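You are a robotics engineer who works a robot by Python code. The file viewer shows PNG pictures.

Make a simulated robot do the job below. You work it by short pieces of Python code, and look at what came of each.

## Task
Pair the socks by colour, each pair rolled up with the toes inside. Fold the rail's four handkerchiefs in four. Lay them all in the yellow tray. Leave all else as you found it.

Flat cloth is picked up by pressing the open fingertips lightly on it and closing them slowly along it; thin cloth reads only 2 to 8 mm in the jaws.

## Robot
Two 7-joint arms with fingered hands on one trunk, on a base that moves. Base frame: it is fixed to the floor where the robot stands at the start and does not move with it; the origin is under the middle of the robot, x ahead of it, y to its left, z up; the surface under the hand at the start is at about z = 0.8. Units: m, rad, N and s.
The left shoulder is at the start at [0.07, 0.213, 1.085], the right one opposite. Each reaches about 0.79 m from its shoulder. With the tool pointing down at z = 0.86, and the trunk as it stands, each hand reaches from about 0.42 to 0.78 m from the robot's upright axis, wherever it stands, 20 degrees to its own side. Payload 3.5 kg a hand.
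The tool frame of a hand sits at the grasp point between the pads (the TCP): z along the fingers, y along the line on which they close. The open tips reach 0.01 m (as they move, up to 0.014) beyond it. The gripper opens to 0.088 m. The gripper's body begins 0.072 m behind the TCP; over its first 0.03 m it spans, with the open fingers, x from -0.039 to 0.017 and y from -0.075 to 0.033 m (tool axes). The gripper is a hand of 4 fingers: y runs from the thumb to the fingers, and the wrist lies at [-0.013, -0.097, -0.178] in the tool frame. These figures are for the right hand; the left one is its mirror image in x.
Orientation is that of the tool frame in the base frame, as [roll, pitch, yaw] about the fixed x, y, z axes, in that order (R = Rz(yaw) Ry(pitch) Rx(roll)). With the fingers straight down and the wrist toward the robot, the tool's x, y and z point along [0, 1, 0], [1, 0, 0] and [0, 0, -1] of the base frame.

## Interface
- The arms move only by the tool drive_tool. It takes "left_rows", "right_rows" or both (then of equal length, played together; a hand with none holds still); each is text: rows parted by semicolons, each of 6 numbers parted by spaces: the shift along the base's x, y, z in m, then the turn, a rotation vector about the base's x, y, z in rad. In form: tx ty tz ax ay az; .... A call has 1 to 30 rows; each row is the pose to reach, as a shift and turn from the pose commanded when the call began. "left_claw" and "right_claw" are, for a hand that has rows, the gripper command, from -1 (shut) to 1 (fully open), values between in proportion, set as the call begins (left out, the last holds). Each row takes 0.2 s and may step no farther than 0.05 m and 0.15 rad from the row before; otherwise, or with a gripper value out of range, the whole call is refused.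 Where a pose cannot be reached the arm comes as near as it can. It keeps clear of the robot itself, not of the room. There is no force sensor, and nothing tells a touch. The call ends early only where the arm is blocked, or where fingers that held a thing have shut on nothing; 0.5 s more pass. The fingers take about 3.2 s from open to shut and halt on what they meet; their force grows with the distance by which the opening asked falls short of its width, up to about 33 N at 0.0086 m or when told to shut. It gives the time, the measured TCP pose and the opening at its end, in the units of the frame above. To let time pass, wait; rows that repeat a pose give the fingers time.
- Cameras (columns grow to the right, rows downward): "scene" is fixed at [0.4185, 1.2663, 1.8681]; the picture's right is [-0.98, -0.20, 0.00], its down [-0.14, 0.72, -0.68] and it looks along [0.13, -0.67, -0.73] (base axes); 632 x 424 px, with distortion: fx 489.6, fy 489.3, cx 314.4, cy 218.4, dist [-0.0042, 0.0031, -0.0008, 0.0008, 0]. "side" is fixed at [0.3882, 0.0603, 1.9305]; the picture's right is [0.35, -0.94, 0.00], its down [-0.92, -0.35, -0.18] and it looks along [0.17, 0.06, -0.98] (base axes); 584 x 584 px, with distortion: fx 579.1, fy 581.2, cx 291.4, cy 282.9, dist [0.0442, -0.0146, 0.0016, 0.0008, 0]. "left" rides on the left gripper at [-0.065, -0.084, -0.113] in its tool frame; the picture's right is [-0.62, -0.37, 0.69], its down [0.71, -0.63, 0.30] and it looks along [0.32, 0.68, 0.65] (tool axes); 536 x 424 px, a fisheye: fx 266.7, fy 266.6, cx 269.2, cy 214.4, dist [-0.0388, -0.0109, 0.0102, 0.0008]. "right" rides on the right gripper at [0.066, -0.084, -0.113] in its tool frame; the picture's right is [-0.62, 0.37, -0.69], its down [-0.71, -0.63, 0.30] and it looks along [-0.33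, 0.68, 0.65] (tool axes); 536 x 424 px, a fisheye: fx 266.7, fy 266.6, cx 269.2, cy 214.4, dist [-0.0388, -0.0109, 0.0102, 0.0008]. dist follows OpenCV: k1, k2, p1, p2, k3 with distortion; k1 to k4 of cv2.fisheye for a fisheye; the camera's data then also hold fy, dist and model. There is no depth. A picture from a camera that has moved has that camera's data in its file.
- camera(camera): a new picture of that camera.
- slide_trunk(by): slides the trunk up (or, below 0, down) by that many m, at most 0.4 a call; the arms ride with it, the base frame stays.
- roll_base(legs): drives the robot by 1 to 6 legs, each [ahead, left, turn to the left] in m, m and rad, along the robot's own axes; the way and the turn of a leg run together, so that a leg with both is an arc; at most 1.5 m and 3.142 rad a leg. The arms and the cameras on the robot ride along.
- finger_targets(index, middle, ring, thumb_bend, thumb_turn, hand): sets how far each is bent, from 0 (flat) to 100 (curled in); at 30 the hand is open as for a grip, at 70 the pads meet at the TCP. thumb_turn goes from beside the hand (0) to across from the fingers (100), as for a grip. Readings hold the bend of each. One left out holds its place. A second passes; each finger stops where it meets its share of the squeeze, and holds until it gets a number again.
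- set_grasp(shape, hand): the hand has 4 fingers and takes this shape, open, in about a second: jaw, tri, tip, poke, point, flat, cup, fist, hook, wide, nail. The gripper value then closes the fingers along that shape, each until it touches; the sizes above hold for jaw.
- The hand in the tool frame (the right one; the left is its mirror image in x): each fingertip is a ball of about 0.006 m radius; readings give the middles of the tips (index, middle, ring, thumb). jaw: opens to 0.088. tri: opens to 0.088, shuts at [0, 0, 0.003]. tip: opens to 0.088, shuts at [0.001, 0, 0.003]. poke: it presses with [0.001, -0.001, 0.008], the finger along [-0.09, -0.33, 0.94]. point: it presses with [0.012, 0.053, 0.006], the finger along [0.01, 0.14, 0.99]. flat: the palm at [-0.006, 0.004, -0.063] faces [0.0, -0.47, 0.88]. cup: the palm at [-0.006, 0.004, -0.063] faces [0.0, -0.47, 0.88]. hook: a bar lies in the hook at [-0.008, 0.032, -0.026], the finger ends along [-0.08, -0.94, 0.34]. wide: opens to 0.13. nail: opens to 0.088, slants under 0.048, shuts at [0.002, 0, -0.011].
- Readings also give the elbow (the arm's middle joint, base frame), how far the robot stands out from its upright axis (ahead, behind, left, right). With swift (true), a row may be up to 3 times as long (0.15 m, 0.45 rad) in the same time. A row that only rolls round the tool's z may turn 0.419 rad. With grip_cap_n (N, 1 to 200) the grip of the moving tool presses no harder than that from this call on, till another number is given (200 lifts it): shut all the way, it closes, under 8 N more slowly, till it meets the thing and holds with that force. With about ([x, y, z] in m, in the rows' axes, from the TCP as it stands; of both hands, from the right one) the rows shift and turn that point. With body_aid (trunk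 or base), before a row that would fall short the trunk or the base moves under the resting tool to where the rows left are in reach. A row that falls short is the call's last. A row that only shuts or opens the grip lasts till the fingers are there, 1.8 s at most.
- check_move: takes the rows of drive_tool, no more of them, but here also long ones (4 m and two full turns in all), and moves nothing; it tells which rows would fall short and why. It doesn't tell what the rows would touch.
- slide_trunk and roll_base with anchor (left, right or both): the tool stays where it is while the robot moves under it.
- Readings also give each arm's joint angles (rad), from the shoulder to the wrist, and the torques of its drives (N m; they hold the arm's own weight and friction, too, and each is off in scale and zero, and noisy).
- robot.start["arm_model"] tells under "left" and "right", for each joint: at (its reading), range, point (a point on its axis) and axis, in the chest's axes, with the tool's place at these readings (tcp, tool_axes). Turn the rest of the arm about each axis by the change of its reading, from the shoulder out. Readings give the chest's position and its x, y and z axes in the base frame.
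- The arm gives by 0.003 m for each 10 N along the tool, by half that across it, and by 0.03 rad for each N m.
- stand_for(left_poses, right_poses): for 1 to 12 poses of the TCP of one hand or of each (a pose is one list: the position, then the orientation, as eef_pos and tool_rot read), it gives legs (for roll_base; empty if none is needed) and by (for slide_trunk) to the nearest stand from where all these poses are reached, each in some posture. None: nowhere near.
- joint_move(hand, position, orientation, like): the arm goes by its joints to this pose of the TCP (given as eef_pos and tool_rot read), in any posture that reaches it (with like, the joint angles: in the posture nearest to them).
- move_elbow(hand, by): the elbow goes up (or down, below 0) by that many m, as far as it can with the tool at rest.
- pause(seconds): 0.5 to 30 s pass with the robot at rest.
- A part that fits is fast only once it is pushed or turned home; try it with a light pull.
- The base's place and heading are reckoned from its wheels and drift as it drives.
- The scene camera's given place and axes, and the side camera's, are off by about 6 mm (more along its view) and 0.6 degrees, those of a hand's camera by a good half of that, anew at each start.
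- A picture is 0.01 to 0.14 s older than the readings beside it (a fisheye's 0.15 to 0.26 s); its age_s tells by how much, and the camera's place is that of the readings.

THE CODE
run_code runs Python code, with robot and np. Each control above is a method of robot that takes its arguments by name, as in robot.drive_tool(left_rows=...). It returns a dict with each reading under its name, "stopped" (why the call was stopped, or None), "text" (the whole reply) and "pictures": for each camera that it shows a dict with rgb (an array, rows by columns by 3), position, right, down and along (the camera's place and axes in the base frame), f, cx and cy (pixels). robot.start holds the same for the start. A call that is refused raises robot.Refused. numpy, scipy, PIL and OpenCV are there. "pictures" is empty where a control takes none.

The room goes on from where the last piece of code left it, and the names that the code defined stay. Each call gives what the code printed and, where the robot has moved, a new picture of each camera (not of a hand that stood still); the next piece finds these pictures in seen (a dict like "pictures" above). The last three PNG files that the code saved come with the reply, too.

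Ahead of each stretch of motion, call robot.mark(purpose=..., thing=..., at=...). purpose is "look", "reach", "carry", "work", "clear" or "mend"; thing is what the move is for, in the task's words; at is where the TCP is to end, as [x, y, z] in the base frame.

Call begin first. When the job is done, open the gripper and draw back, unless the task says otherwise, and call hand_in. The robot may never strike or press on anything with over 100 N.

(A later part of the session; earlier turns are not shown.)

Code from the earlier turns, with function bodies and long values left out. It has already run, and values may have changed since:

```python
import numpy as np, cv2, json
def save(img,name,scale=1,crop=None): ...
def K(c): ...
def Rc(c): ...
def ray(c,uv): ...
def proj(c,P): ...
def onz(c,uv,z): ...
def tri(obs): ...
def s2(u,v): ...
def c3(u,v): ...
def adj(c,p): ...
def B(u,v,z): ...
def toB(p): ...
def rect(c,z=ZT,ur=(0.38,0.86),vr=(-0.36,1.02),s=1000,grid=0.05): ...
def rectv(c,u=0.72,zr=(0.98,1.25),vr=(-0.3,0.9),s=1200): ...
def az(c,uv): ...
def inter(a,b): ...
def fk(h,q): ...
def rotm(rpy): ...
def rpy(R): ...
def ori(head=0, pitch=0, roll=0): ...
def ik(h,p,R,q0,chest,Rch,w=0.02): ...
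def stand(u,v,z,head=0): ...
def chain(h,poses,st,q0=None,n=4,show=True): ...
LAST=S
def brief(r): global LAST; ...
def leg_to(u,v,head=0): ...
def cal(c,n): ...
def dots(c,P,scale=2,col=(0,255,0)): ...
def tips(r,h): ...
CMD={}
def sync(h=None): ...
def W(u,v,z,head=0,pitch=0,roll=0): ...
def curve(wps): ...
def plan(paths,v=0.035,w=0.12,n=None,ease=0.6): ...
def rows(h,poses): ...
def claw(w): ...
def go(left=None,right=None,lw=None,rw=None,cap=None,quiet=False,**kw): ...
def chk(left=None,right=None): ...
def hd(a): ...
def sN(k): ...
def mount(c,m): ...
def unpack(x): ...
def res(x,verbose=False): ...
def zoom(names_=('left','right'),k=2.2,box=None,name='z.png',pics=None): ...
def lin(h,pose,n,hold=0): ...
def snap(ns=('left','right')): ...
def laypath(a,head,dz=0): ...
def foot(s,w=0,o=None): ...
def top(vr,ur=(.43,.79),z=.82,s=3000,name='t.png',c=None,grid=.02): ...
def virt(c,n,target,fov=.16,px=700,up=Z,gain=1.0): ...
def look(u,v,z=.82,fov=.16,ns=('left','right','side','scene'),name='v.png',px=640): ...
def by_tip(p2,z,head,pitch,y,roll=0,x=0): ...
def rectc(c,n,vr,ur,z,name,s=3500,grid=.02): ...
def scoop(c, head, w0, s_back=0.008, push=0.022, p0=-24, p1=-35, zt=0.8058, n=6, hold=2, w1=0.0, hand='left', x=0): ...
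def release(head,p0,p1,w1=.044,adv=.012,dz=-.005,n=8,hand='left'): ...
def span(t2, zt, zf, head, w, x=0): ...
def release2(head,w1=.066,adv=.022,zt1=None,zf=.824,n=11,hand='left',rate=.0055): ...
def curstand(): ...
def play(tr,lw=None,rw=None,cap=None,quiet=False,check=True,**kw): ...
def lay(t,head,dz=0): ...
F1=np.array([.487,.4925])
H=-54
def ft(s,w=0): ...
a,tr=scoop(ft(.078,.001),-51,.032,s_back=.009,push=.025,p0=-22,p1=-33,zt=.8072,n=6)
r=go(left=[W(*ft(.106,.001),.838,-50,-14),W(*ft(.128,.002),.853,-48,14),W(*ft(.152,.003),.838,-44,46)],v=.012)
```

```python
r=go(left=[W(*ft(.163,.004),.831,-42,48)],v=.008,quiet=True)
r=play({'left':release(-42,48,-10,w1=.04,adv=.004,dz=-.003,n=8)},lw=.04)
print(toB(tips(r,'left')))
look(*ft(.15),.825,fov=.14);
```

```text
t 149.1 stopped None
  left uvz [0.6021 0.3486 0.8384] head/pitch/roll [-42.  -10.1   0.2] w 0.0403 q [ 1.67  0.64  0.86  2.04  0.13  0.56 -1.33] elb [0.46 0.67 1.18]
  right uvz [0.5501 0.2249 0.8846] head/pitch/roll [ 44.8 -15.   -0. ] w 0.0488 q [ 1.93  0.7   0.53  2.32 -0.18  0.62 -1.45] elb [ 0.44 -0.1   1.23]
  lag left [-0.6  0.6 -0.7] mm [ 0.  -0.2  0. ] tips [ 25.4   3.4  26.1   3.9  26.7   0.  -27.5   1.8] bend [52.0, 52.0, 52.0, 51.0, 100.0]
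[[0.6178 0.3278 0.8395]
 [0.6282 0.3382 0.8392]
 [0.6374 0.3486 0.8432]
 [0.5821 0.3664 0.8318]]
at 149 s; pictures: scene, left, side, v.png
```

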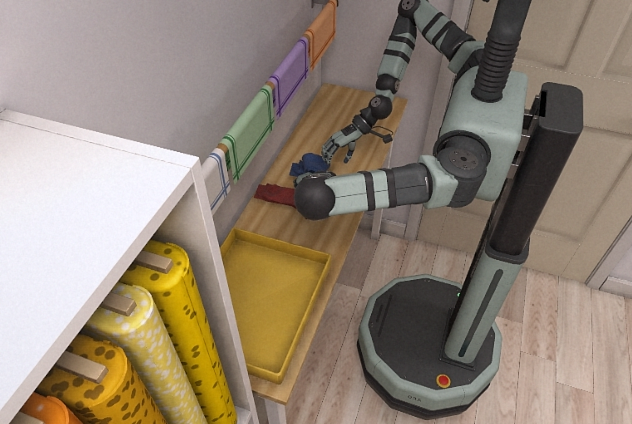

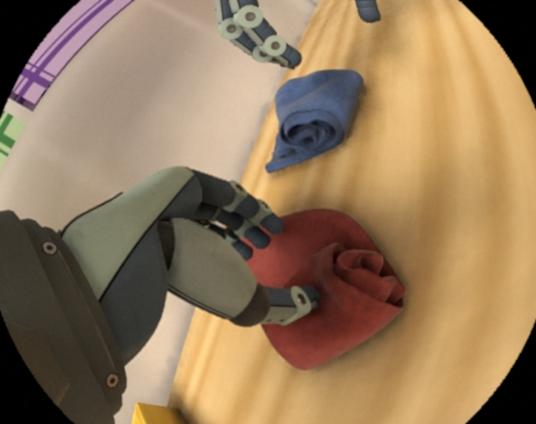

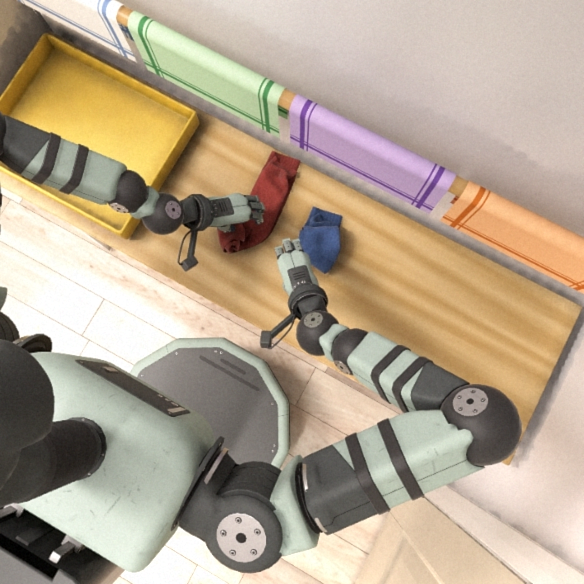

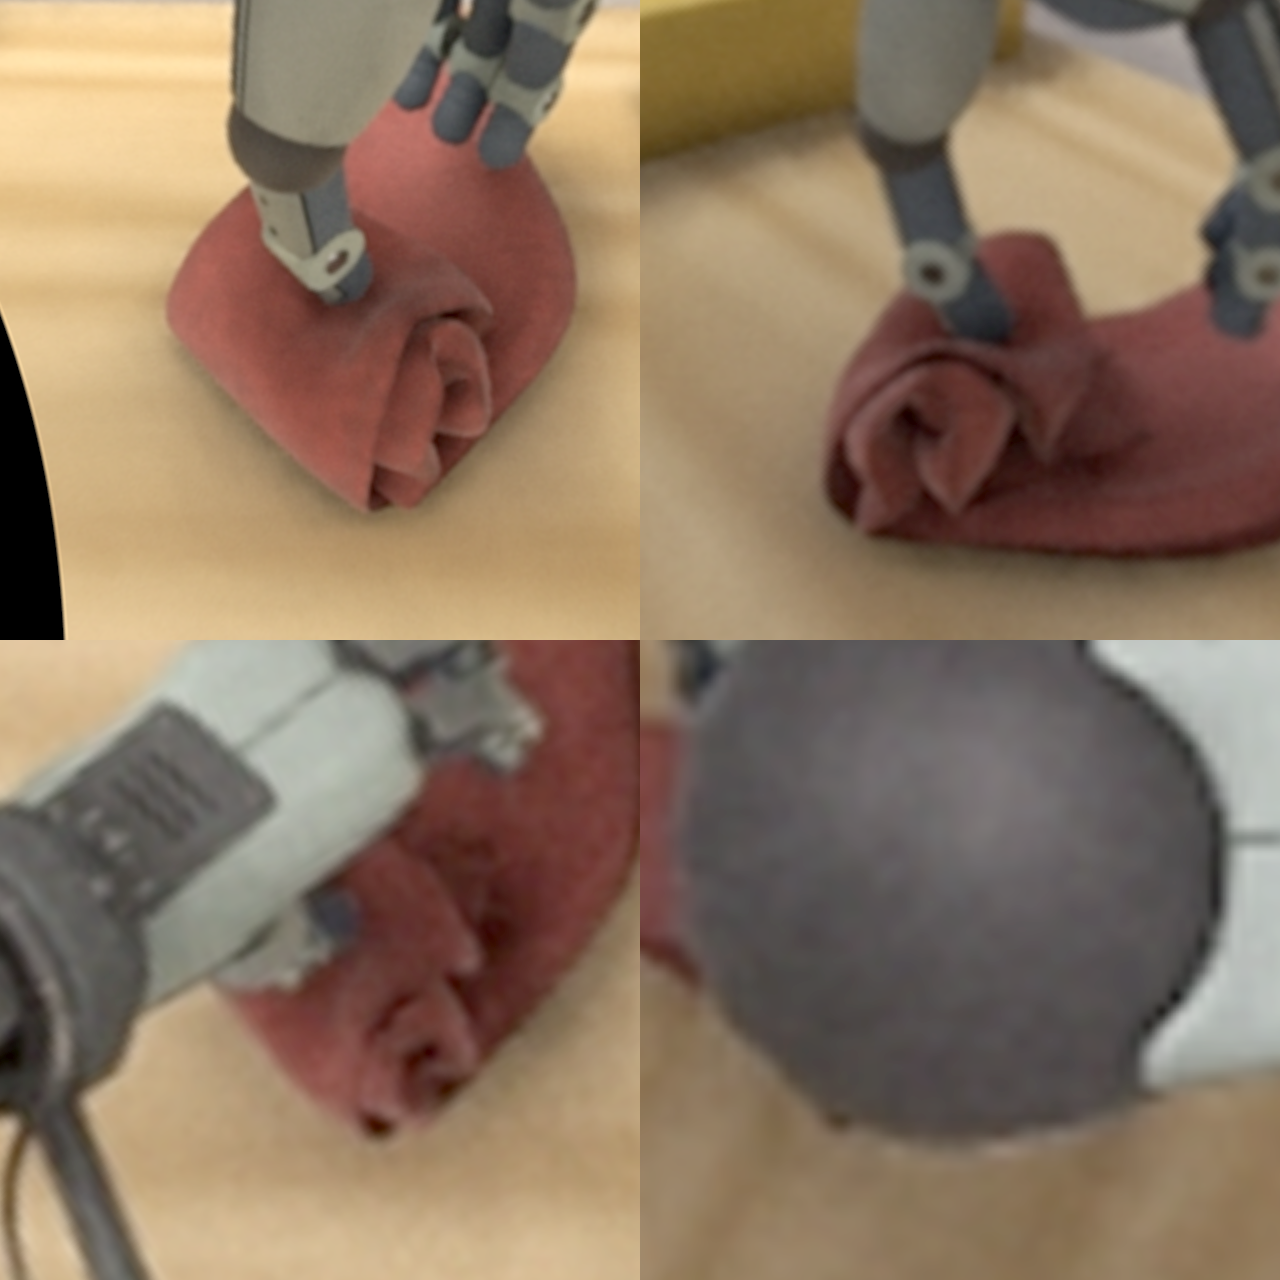

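```python
c3_=ft(.129,.002)
a,tr=scoop(c3_,-47,.036,s_back=.010,push=.027,p0=-30,p1=-35,zt=.8072,n=7)
r=go(left=[by_tip(ft(.158,.004),.848,-43,-10,-.026),by_tip(ft(.121,.002),.846,-46,-14,-.025),by_tip(ft(.116,.002),.825,-47,-24,-.025)],v=.012,w=.07,lw=.036)
look(*ft(.155),.82,fov=.13);top((.28,.46),(.50,.68),z=.825,s=5000);
```

```text
t 152.8 stopped None
  left uvz [0.5711 0.3844 0.8374] head/pitch/roll [-47.  -23.9   0. ] w 0.0362 q [ 1.5   0.92  0.74  2.13 -0.4   0.4  -1.9 ] elb [0.4  0.73 1.14]
  right uvz [0.5503 0.2255 0.8848] head/pitch/roll [ 44.8 -15.   -0. ] w 0.0488 q [ 1.93  0.7   0.53  2.32 -0.18  0.62 -1.45] elb [ 0.44 -0.1   1.23]
  lag left [-0.4  0.4 -0.5] mm [ 0.1  0.1 -0. ] tips [ 23.4   2.9  24.3   2.5  24.   -0.3 -25.1   1.5] bend [53.0, 54.0, 54.0, 53.0, 100.0]
at 153 s; pictures: scene, left, side, v.png, t.png
```

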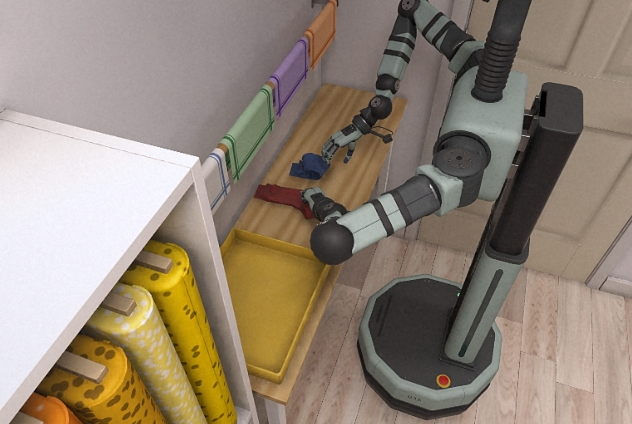

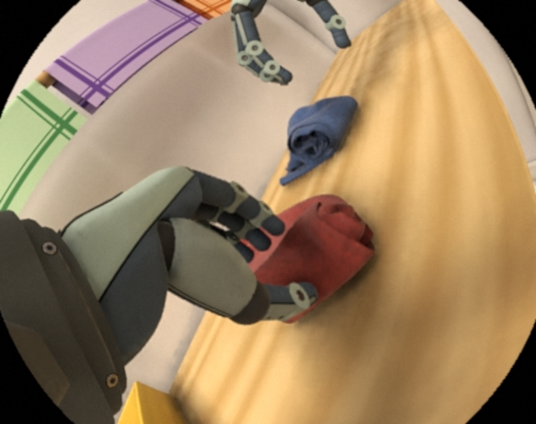

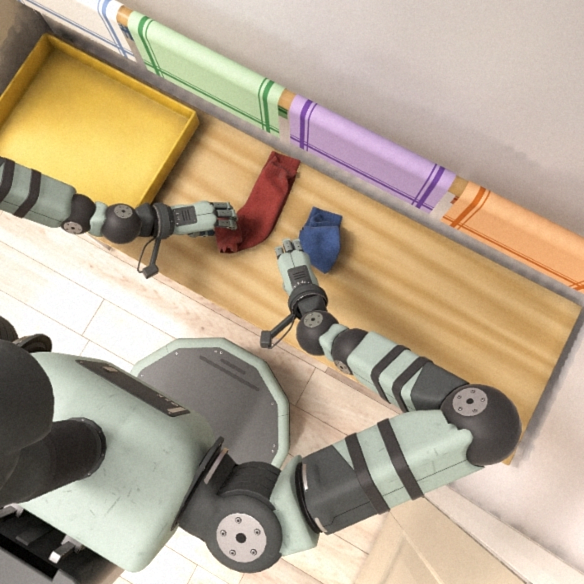

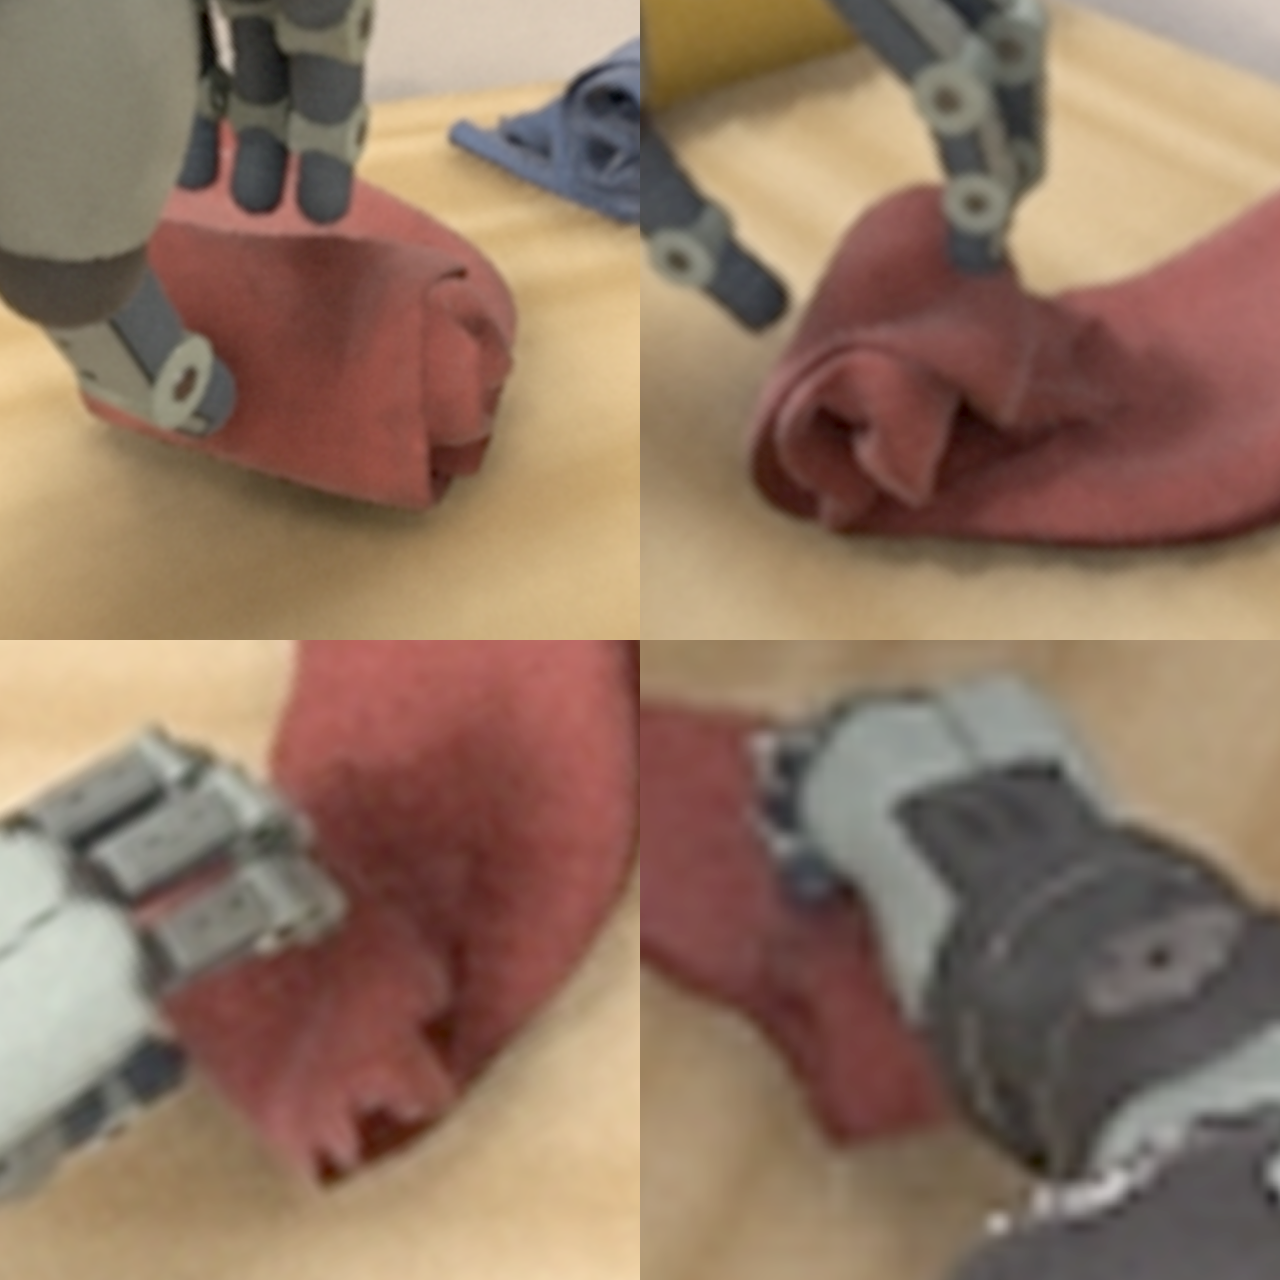

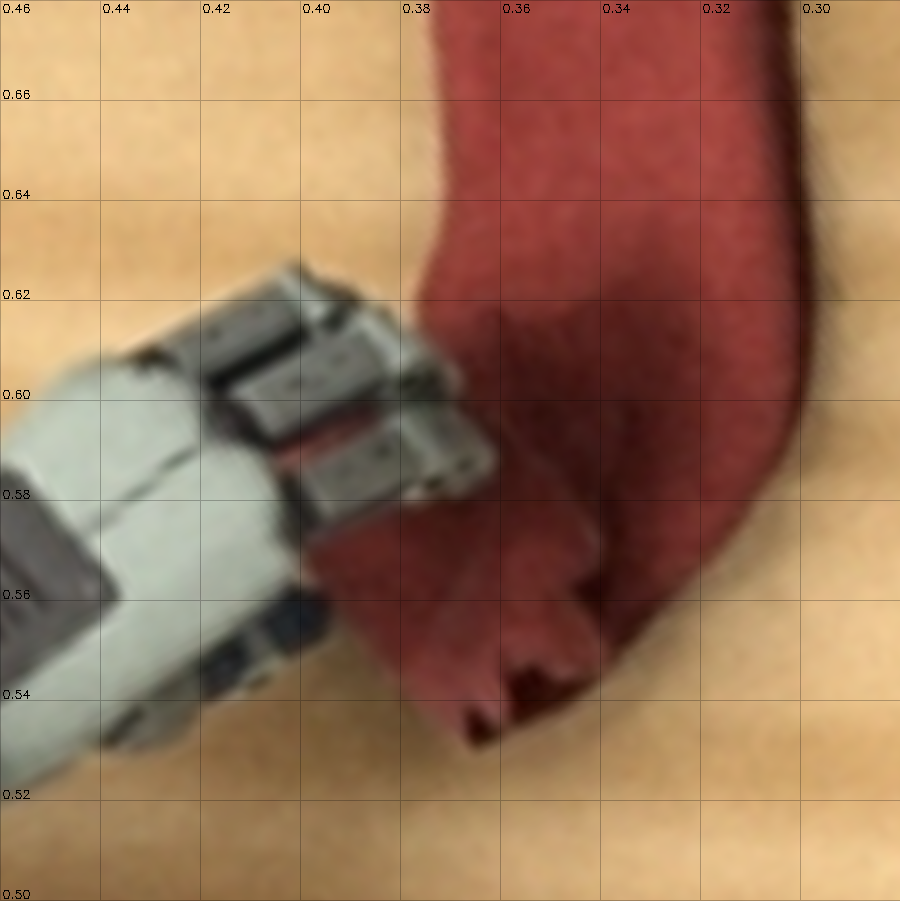

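```python
robot.mark(purpose='mend',thing='red socks, tuck the toe in',at=B(*ft(.14),.82).tolist())
t2=ft(.114,-.004)
r=go(left=[span(t2,.826,.852,-51,.06),span(t2,.818,.838,-51,.083)],lw=.083,n=9,v=.02,quiet=True)
r=go(left=[span(t2,.813,.8195,-51,.083)],v=.01,quiet=True)
look(*ft(.16),.82,fov=.13,ns=('left','right'),name='a.png');
tr=[span(t2+hd(-51)*.003*min(1,i/8),.813,.8195,-51,max(.038,.083-.0055*i)) for i in range(1,10)]
r=play({'left':tr},lw=.04)
print(toB(tips(r,'left')))
look(*ft(.15),.82,fov=.13,ns=('left','right'));
```

```text
t 158.1 stopped None
  left uvz [0.5676 0.3755 0.8188] head/pitch/roll [-51.   -7.1  -0.1] w 0.0168 q [ 1.67  0.74  0.78  2.08  0.07  0.41 -1.52] elb [0.44 0.69 1.18]
  right uvz [0.5502 0.2253 0.8848] head/pitch/roll [ 44.8 -15.   -0. ] w 0.0488 q [ 1.92  0.7   0.53  2.32 -0.18  0.62 -1.45] elb [ 0.44 -0.1   1.23]
  lag left [-0.8 -0.7 -0.4] mm [ 0.1  0.2 -0. ] tips [ 13.7   3.2  15.1   3.2  10.    1.8 -13.    1.4] bend [63.0, 62.0, 66.0, 64.0, 100.0]
[[0.5727 0.3617 0.8173]
 [0.584  0.369  0.8175]
 [0.5924 0.3825 0.8182]
 [0.5604 0.3861 0.8158]]
at 158 s; pictures: scene, left, side, a.png, v.png
```

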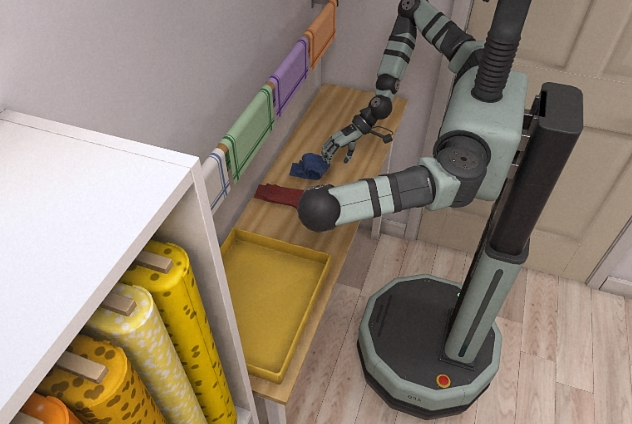

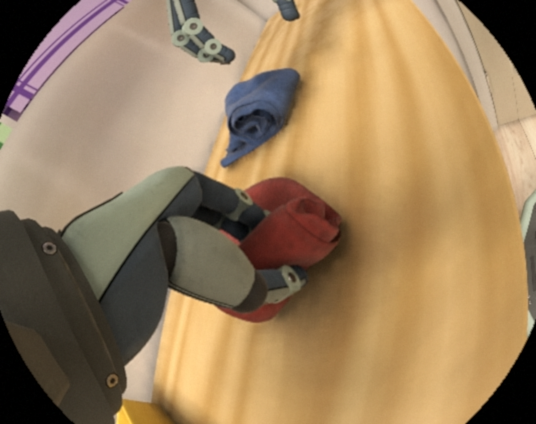

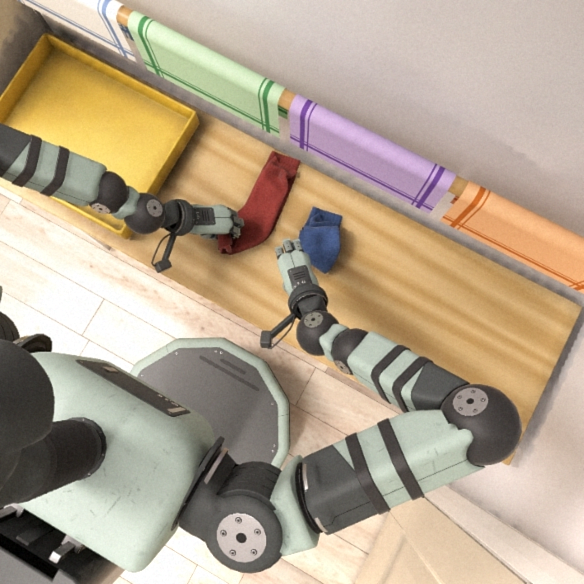

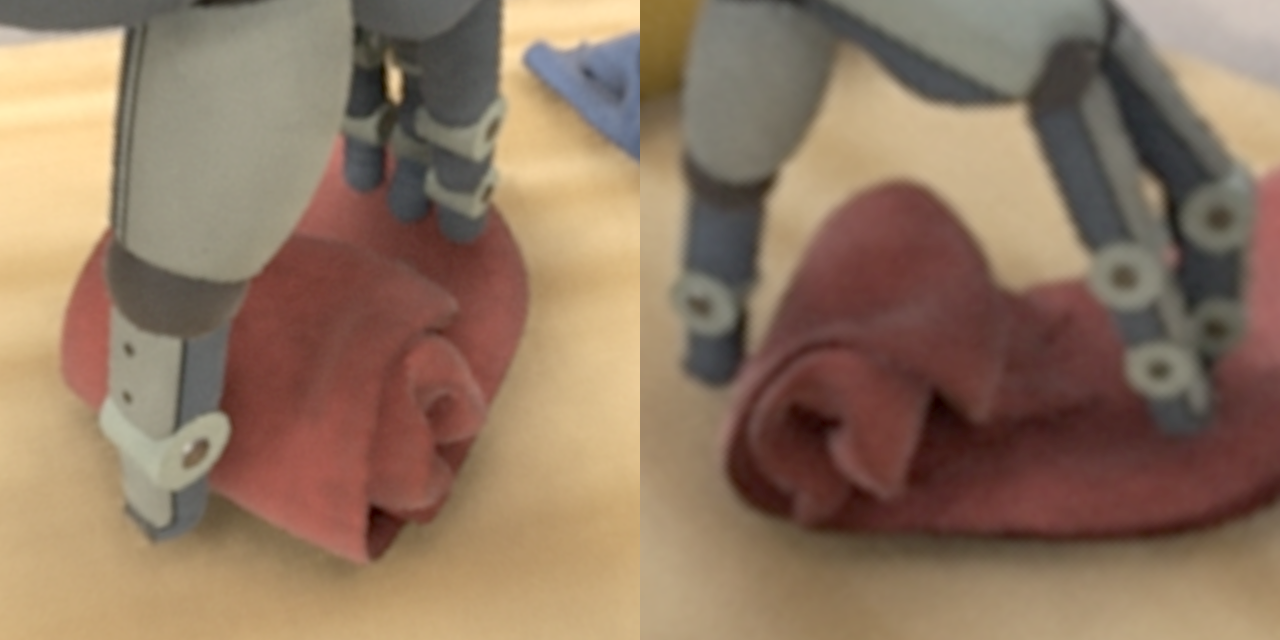

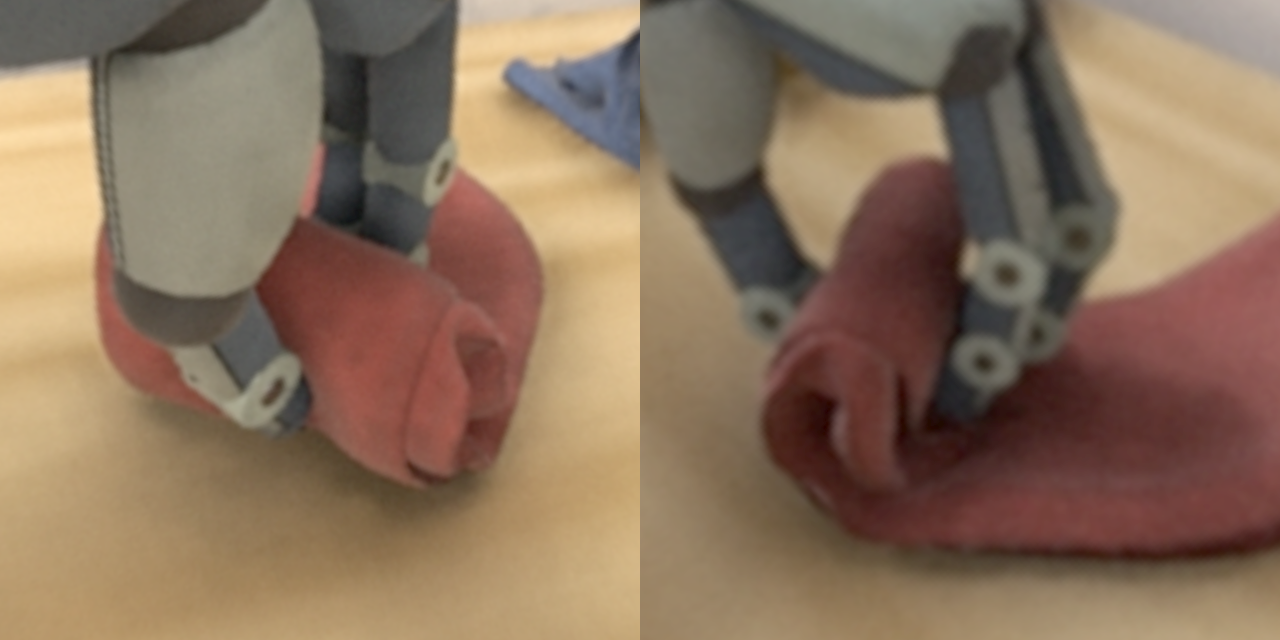

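```python
robot.mark(purpose='work',thing='red socks, roll from the toes',at=B(*ft(.19),.835).tolist())
tp=toB(tips(LAST,'left')[3]);print((tp[:2]-F1)@hd(H))
tr=[]
for i,(w,th) in enumerate([(.021,-11),(.026,-15),(.031,-19),(.036,-24),(.04,-29),(.04,-33),(.04,-34)]):
    f=(i+1)/7; tr.append(by_tip(tp[:2]-.004*f*hd(-50),tp[2]-.005*f,-51+3*f,th,-(w/2+.0065)))
r=play({'left':tr},lw=.04)
print(toB(tips(r,'left')))
look(*ft(.15),.82,fov=.13,ns=('left','right'));
```

```text
0.12922196120822765
t 159.9 stopped None
  left uvz [0.5704 0.3739 0.828 ] head/pitch/roll [-48.  -34.1  -0.1] w 0.0186 q [ 1.31  0.89  0.76  2.03 -0.69  0.25 -2.07] elb [0.4  0.73 1.1 ]
  right uvz [0.5503 0.2255 0.8848] head/pitch/roll [ 44.8 -15.   -0. ] w 0.0488 q [ 1.92  0.7   0.53  2.32 -0.18  0.62 -1.45] elb [ 0.44 -0.1   1.23]
  lag left [-1.  -0.2 -0.1] mm [-0.1 -0.  -0. ] tips [ 13.7   3.2  15.1   3.2  10.    1.8 -13.8   2.4] bend [63.0, 62.0, 67.0, 62.0, 100.0]
[[0.5757 0.361  0.833 ]
 [0.5864 0.3691 0.8338]
 [0.5942 0.3828 0.8321]
 [0.5631 0.3809 0.8183]]
at 160 s; pictures: scene, left, side, v.png
```

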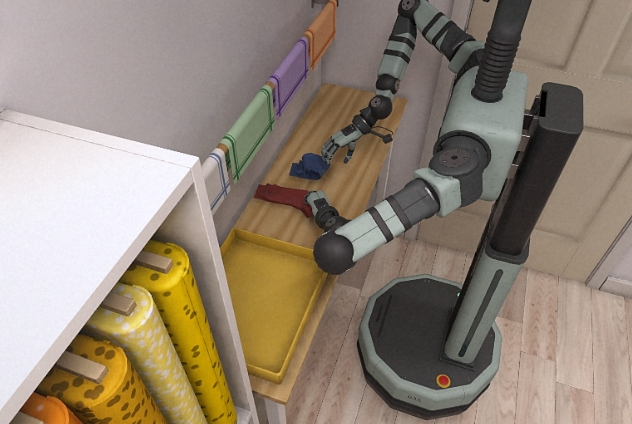

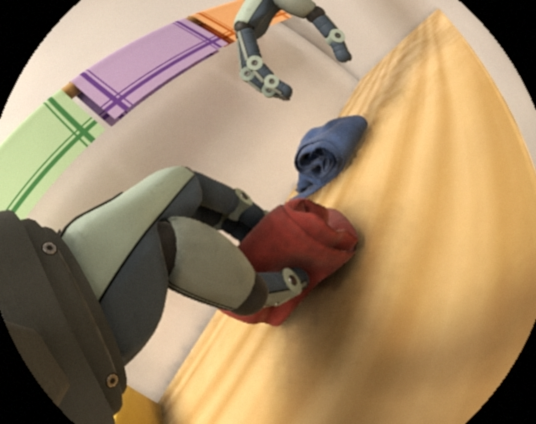

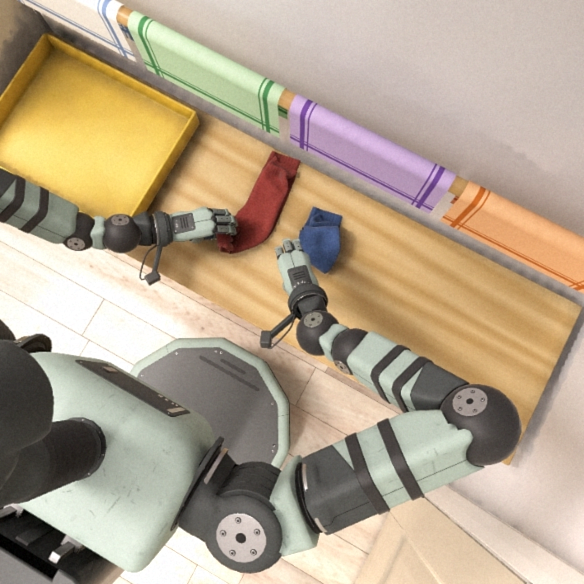

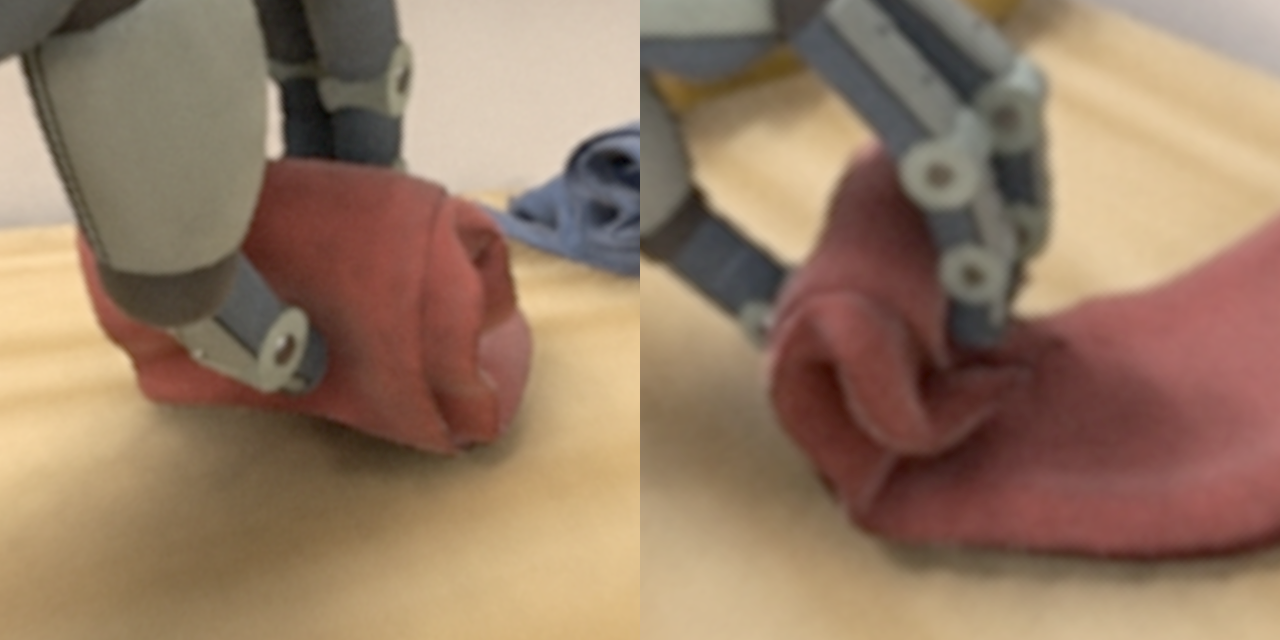

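```python
r=go(left=[W(*ft(.144,-.003),.850,-48,-32)],v=.01,quiet=True)
look(*ft(.15),.83,fov=.13,ns=('left','right'),name='a.png');
r=go(left=[W(*ft(.158,-.002),.843,-46,-10),W(*ft(.176,0),.827,-42,16)],v=.01)
look(*ft(.165),.82,fov=.13,ns=('left','right'));
```

```text
t 163.7 stopped None
  left uvz [0.5898 0.3498 0.8265] head/pitch/roll [-42.1  16.2  -0. ] w 0.0186 q [ 1.79  0.33  0.92  1.81  0.68  0.17 -0.88] elb [0.49 0.58 1.22]
  right uvz [0.5501 0.2251 0.8848] head/pitch/roll [ 44.8 -15.   -0. ] w 0.0488 q [ 1.92  0.7   0.53  2.32 -0.18  0.62 -1.46] elb [ 0.44 -0.1   1.23]
  lag left [-0.7 -0.3 -0.5] mm [ 0.1  0.1 -0.1] tips [ 13.7   3.2  15.1   3.2  10.    1.8 -13.8   2.4] bend [63.0, 62.0, 67.0, 62.0, 100.0]
at 164 s; pictures: scene, left, side, a.png, v.png
```

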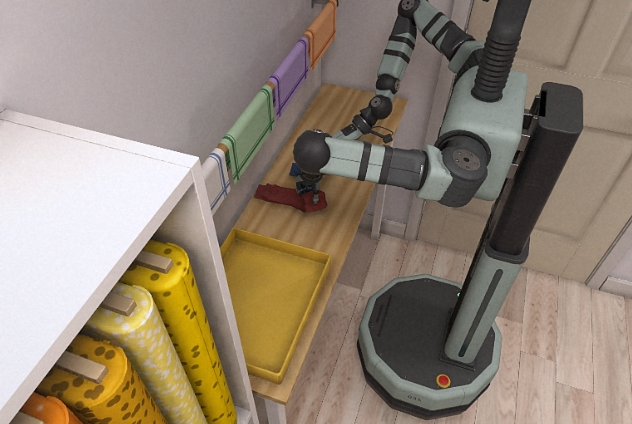

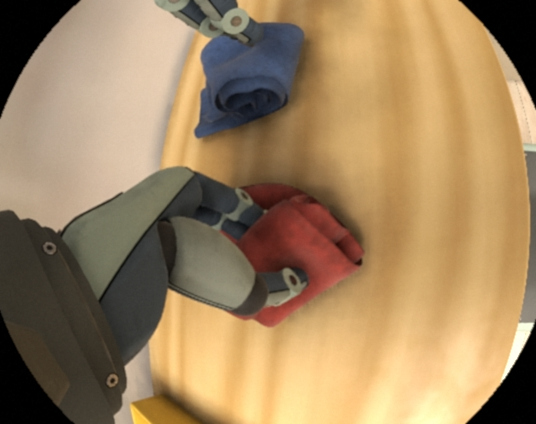

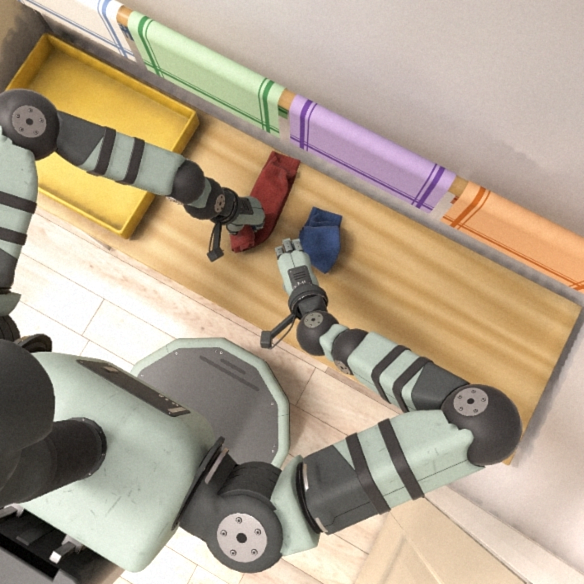

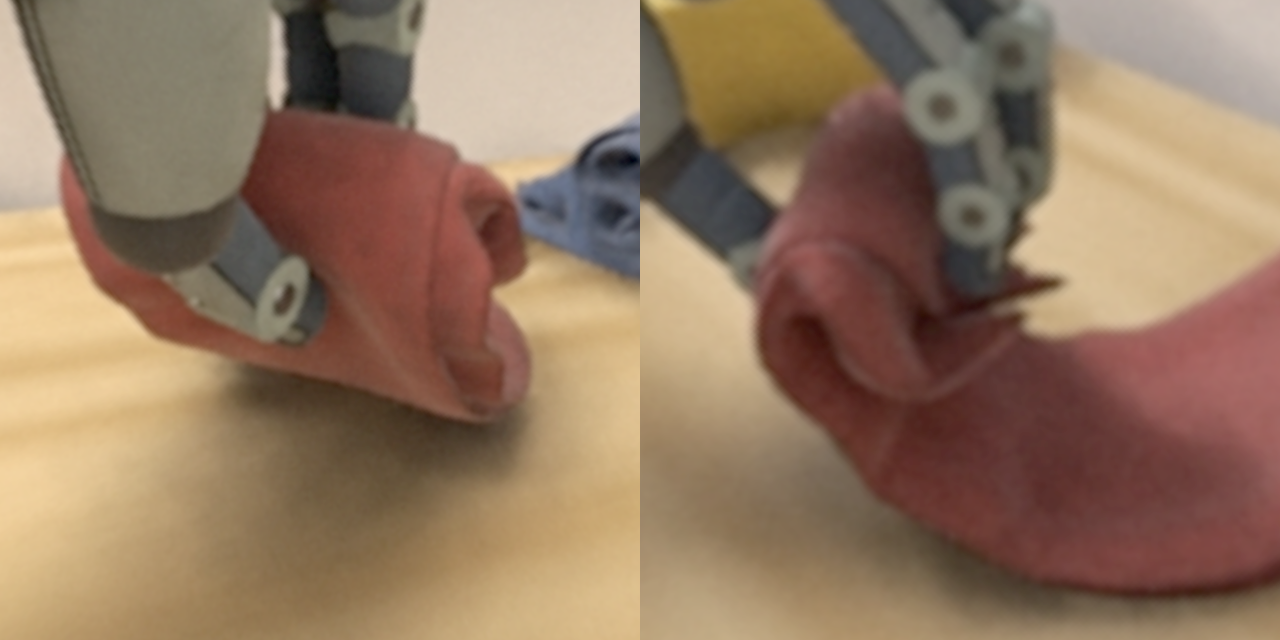

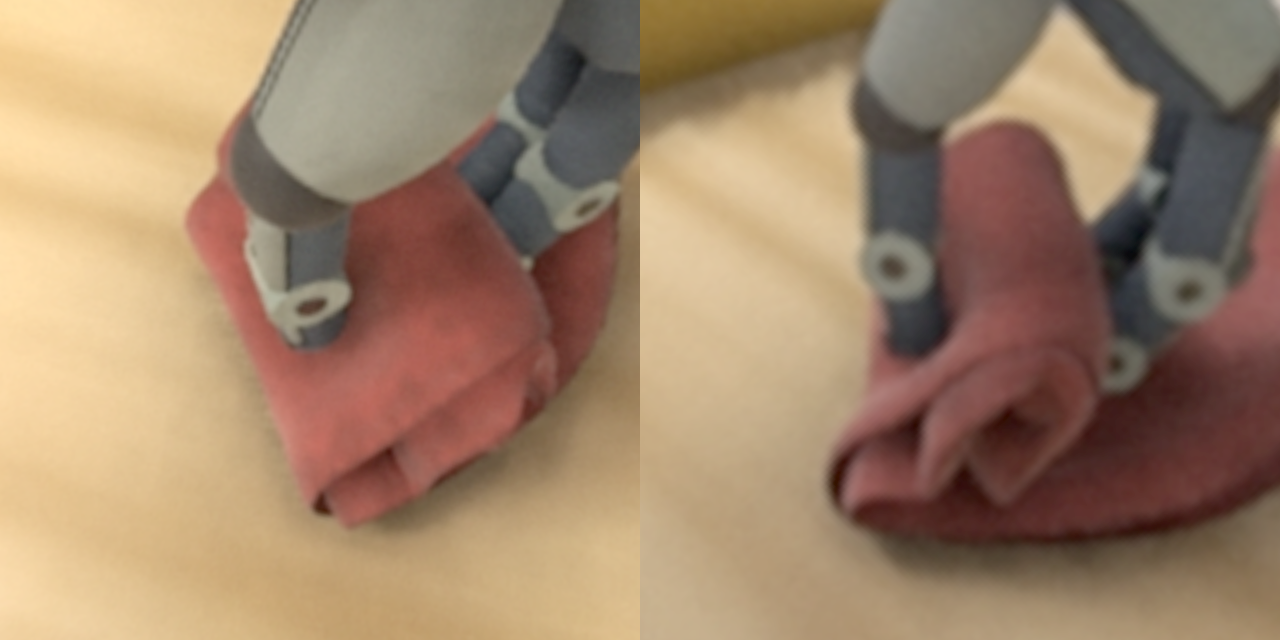

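```python
r=go(left=[W(*ft(.168,0),.846,-43,30),W(*ft(.166,0),.852,-43,54)],v=.01,w=.11,quiet=True)
look(*ft(.165),.83,fov=.13,ns=('left','right'),name='a.png');
r=go(left=[W(*ft(.174,.001),.840,-42,55),W(*ft(.190,.003),.831,-40,52)],v=.008)
look(*ft(.175),.825,fov=.13,ns=('left','right'));
```

```text
t 167.9 stopped None
  left uvz [0.6005 0.3402 0.8304] head/pitch/roll [-40.2  52.    0. ] w 0.0186 q [ 1.68 -0.29  0.64  0.89  1.06 -0.79 -1.05] elb [0.49 0.41 1.18]
  right uvz [0.5502 0.2244 0.8846] head/pitch/roll [ 44.8 -15.1   0. ] w 0.0488 q [ 1.92  0.7   0.53  2.32 -0.18  0.62 -1.45] elb [ 0.44 -0.1   1.23]
  lag left [-0.7 -0.4 -0.6] mm [ 0.   0.  -0.2] tips [ 13.7   3.2  15.1   3.2  10.    1.8 -13.8   2.4] bend [63.0, 63.0, 67.0, 62.0, 100.0]
at 168 s; pictures: scene, left, side, a.png, v.png
```

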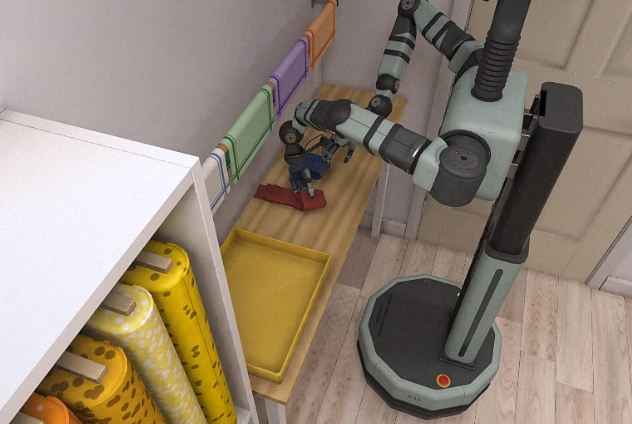

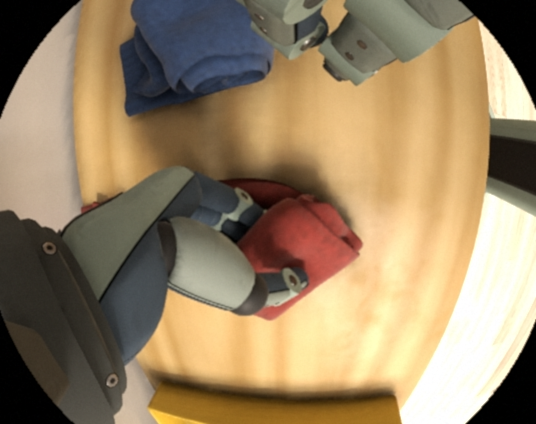

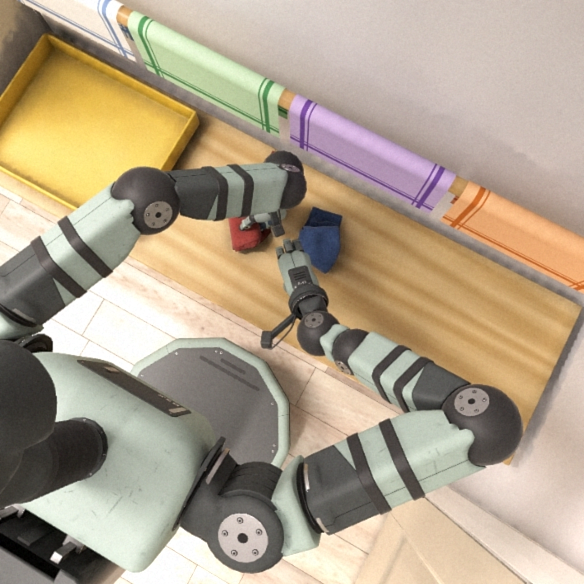

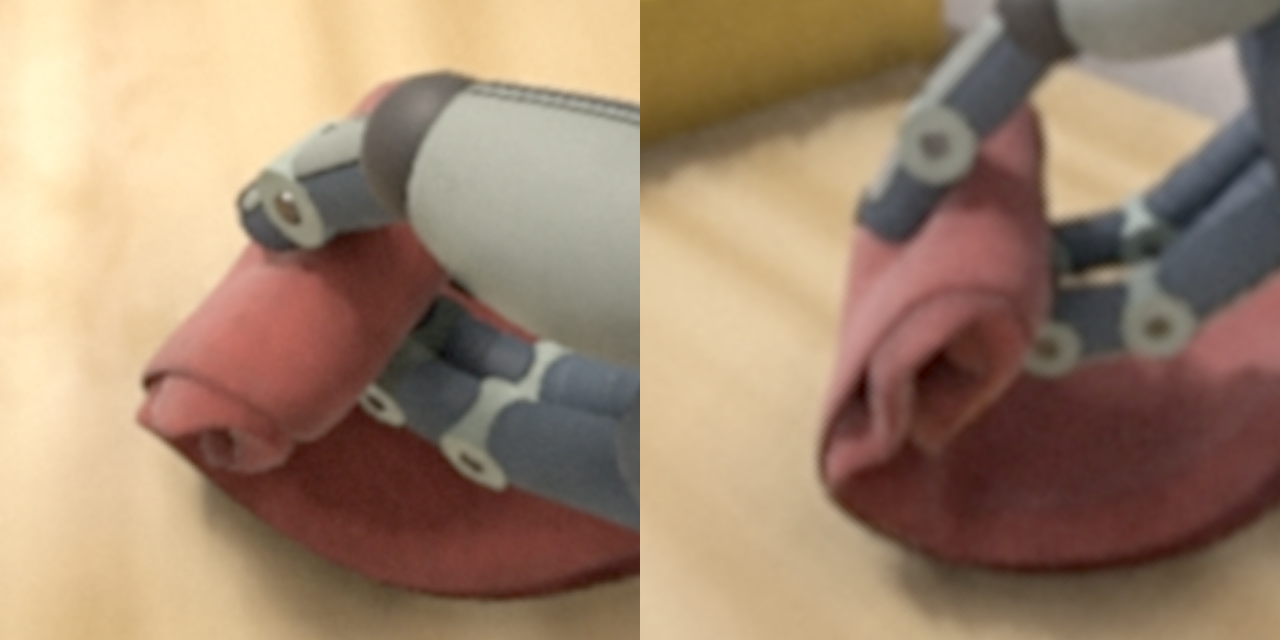

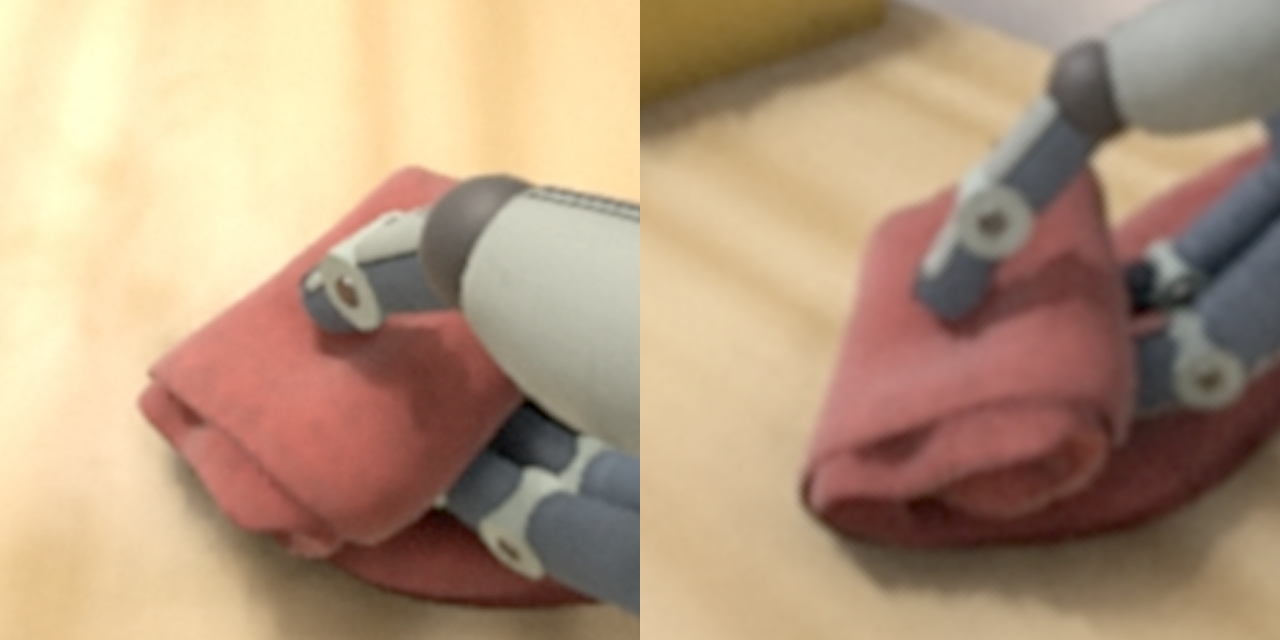

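```python
fp=toB(CMD['left'][0]+CMD['left'][1]@np.array([0,.0145,.003]));print(fp)
tr=[by_tip(fp[:2]+.002*i/5*hd(-40),fp[2]+.001*i/5,-40,52-7.6*i,.0145) for i in range(1,6)]
r=play({'left':tr},quiet=True)
tp=toB(CMD['left'][0]+CMD['left'][1]@np.array([0,-.0138,.003]));print(tp)
tr=[by_tip(tp[:2]+.002*i/7*hd(-40),tp[2]+.006*i/7,-40,14-3*i,-(min(.055,.0186+.0055*i)/2+.005)) for i in range(1,8)]
r=play({'left':tr},lw=.055)
print(toB(tips(r,'left')))
look(*ft(.175),.825,fov=.13);
```

```text
[0.6061 0.3363 0.8177]
[0.5866 0.3527 0.8256]
t 172.0 stopped None
  left uvz [0.6121 0.331  0.8381] head/pitch/roll [-40.   -6.8  -0.2] w 0.0557 q [ 1.68  0.54  0.91  1.97  0.28  0.55 -1.15] elb [0.48 0.64 1.19]
  right uvz [0.5502 0.2251 0.8847] head/pitch/roll [ 44.8 -15.   -0. ] w 0.0488 q [ 1.92  0.7   0.53  2.32 -0.18  0.62 -1.46] elb [ 0.44 -0.1   1.23]
  lag left [-0.5  0.1 -0.4] mm [ 0.   0.3 -0. ] tips [ 33.6   4.3  34.2   2.4  34.2   0.3 -34.1   3.6] bend [45.0, 45.0, 45.0, 45.0, 99.0]
[[0.635  0.3057 0.8378]
 [0.6443 0.3161 0.8397]
 [0.6533 0.3273 0.8418]
 [0.5862 0.3523 0.8305]]
at 172 s; pictures: scene, left, side, v.png
```

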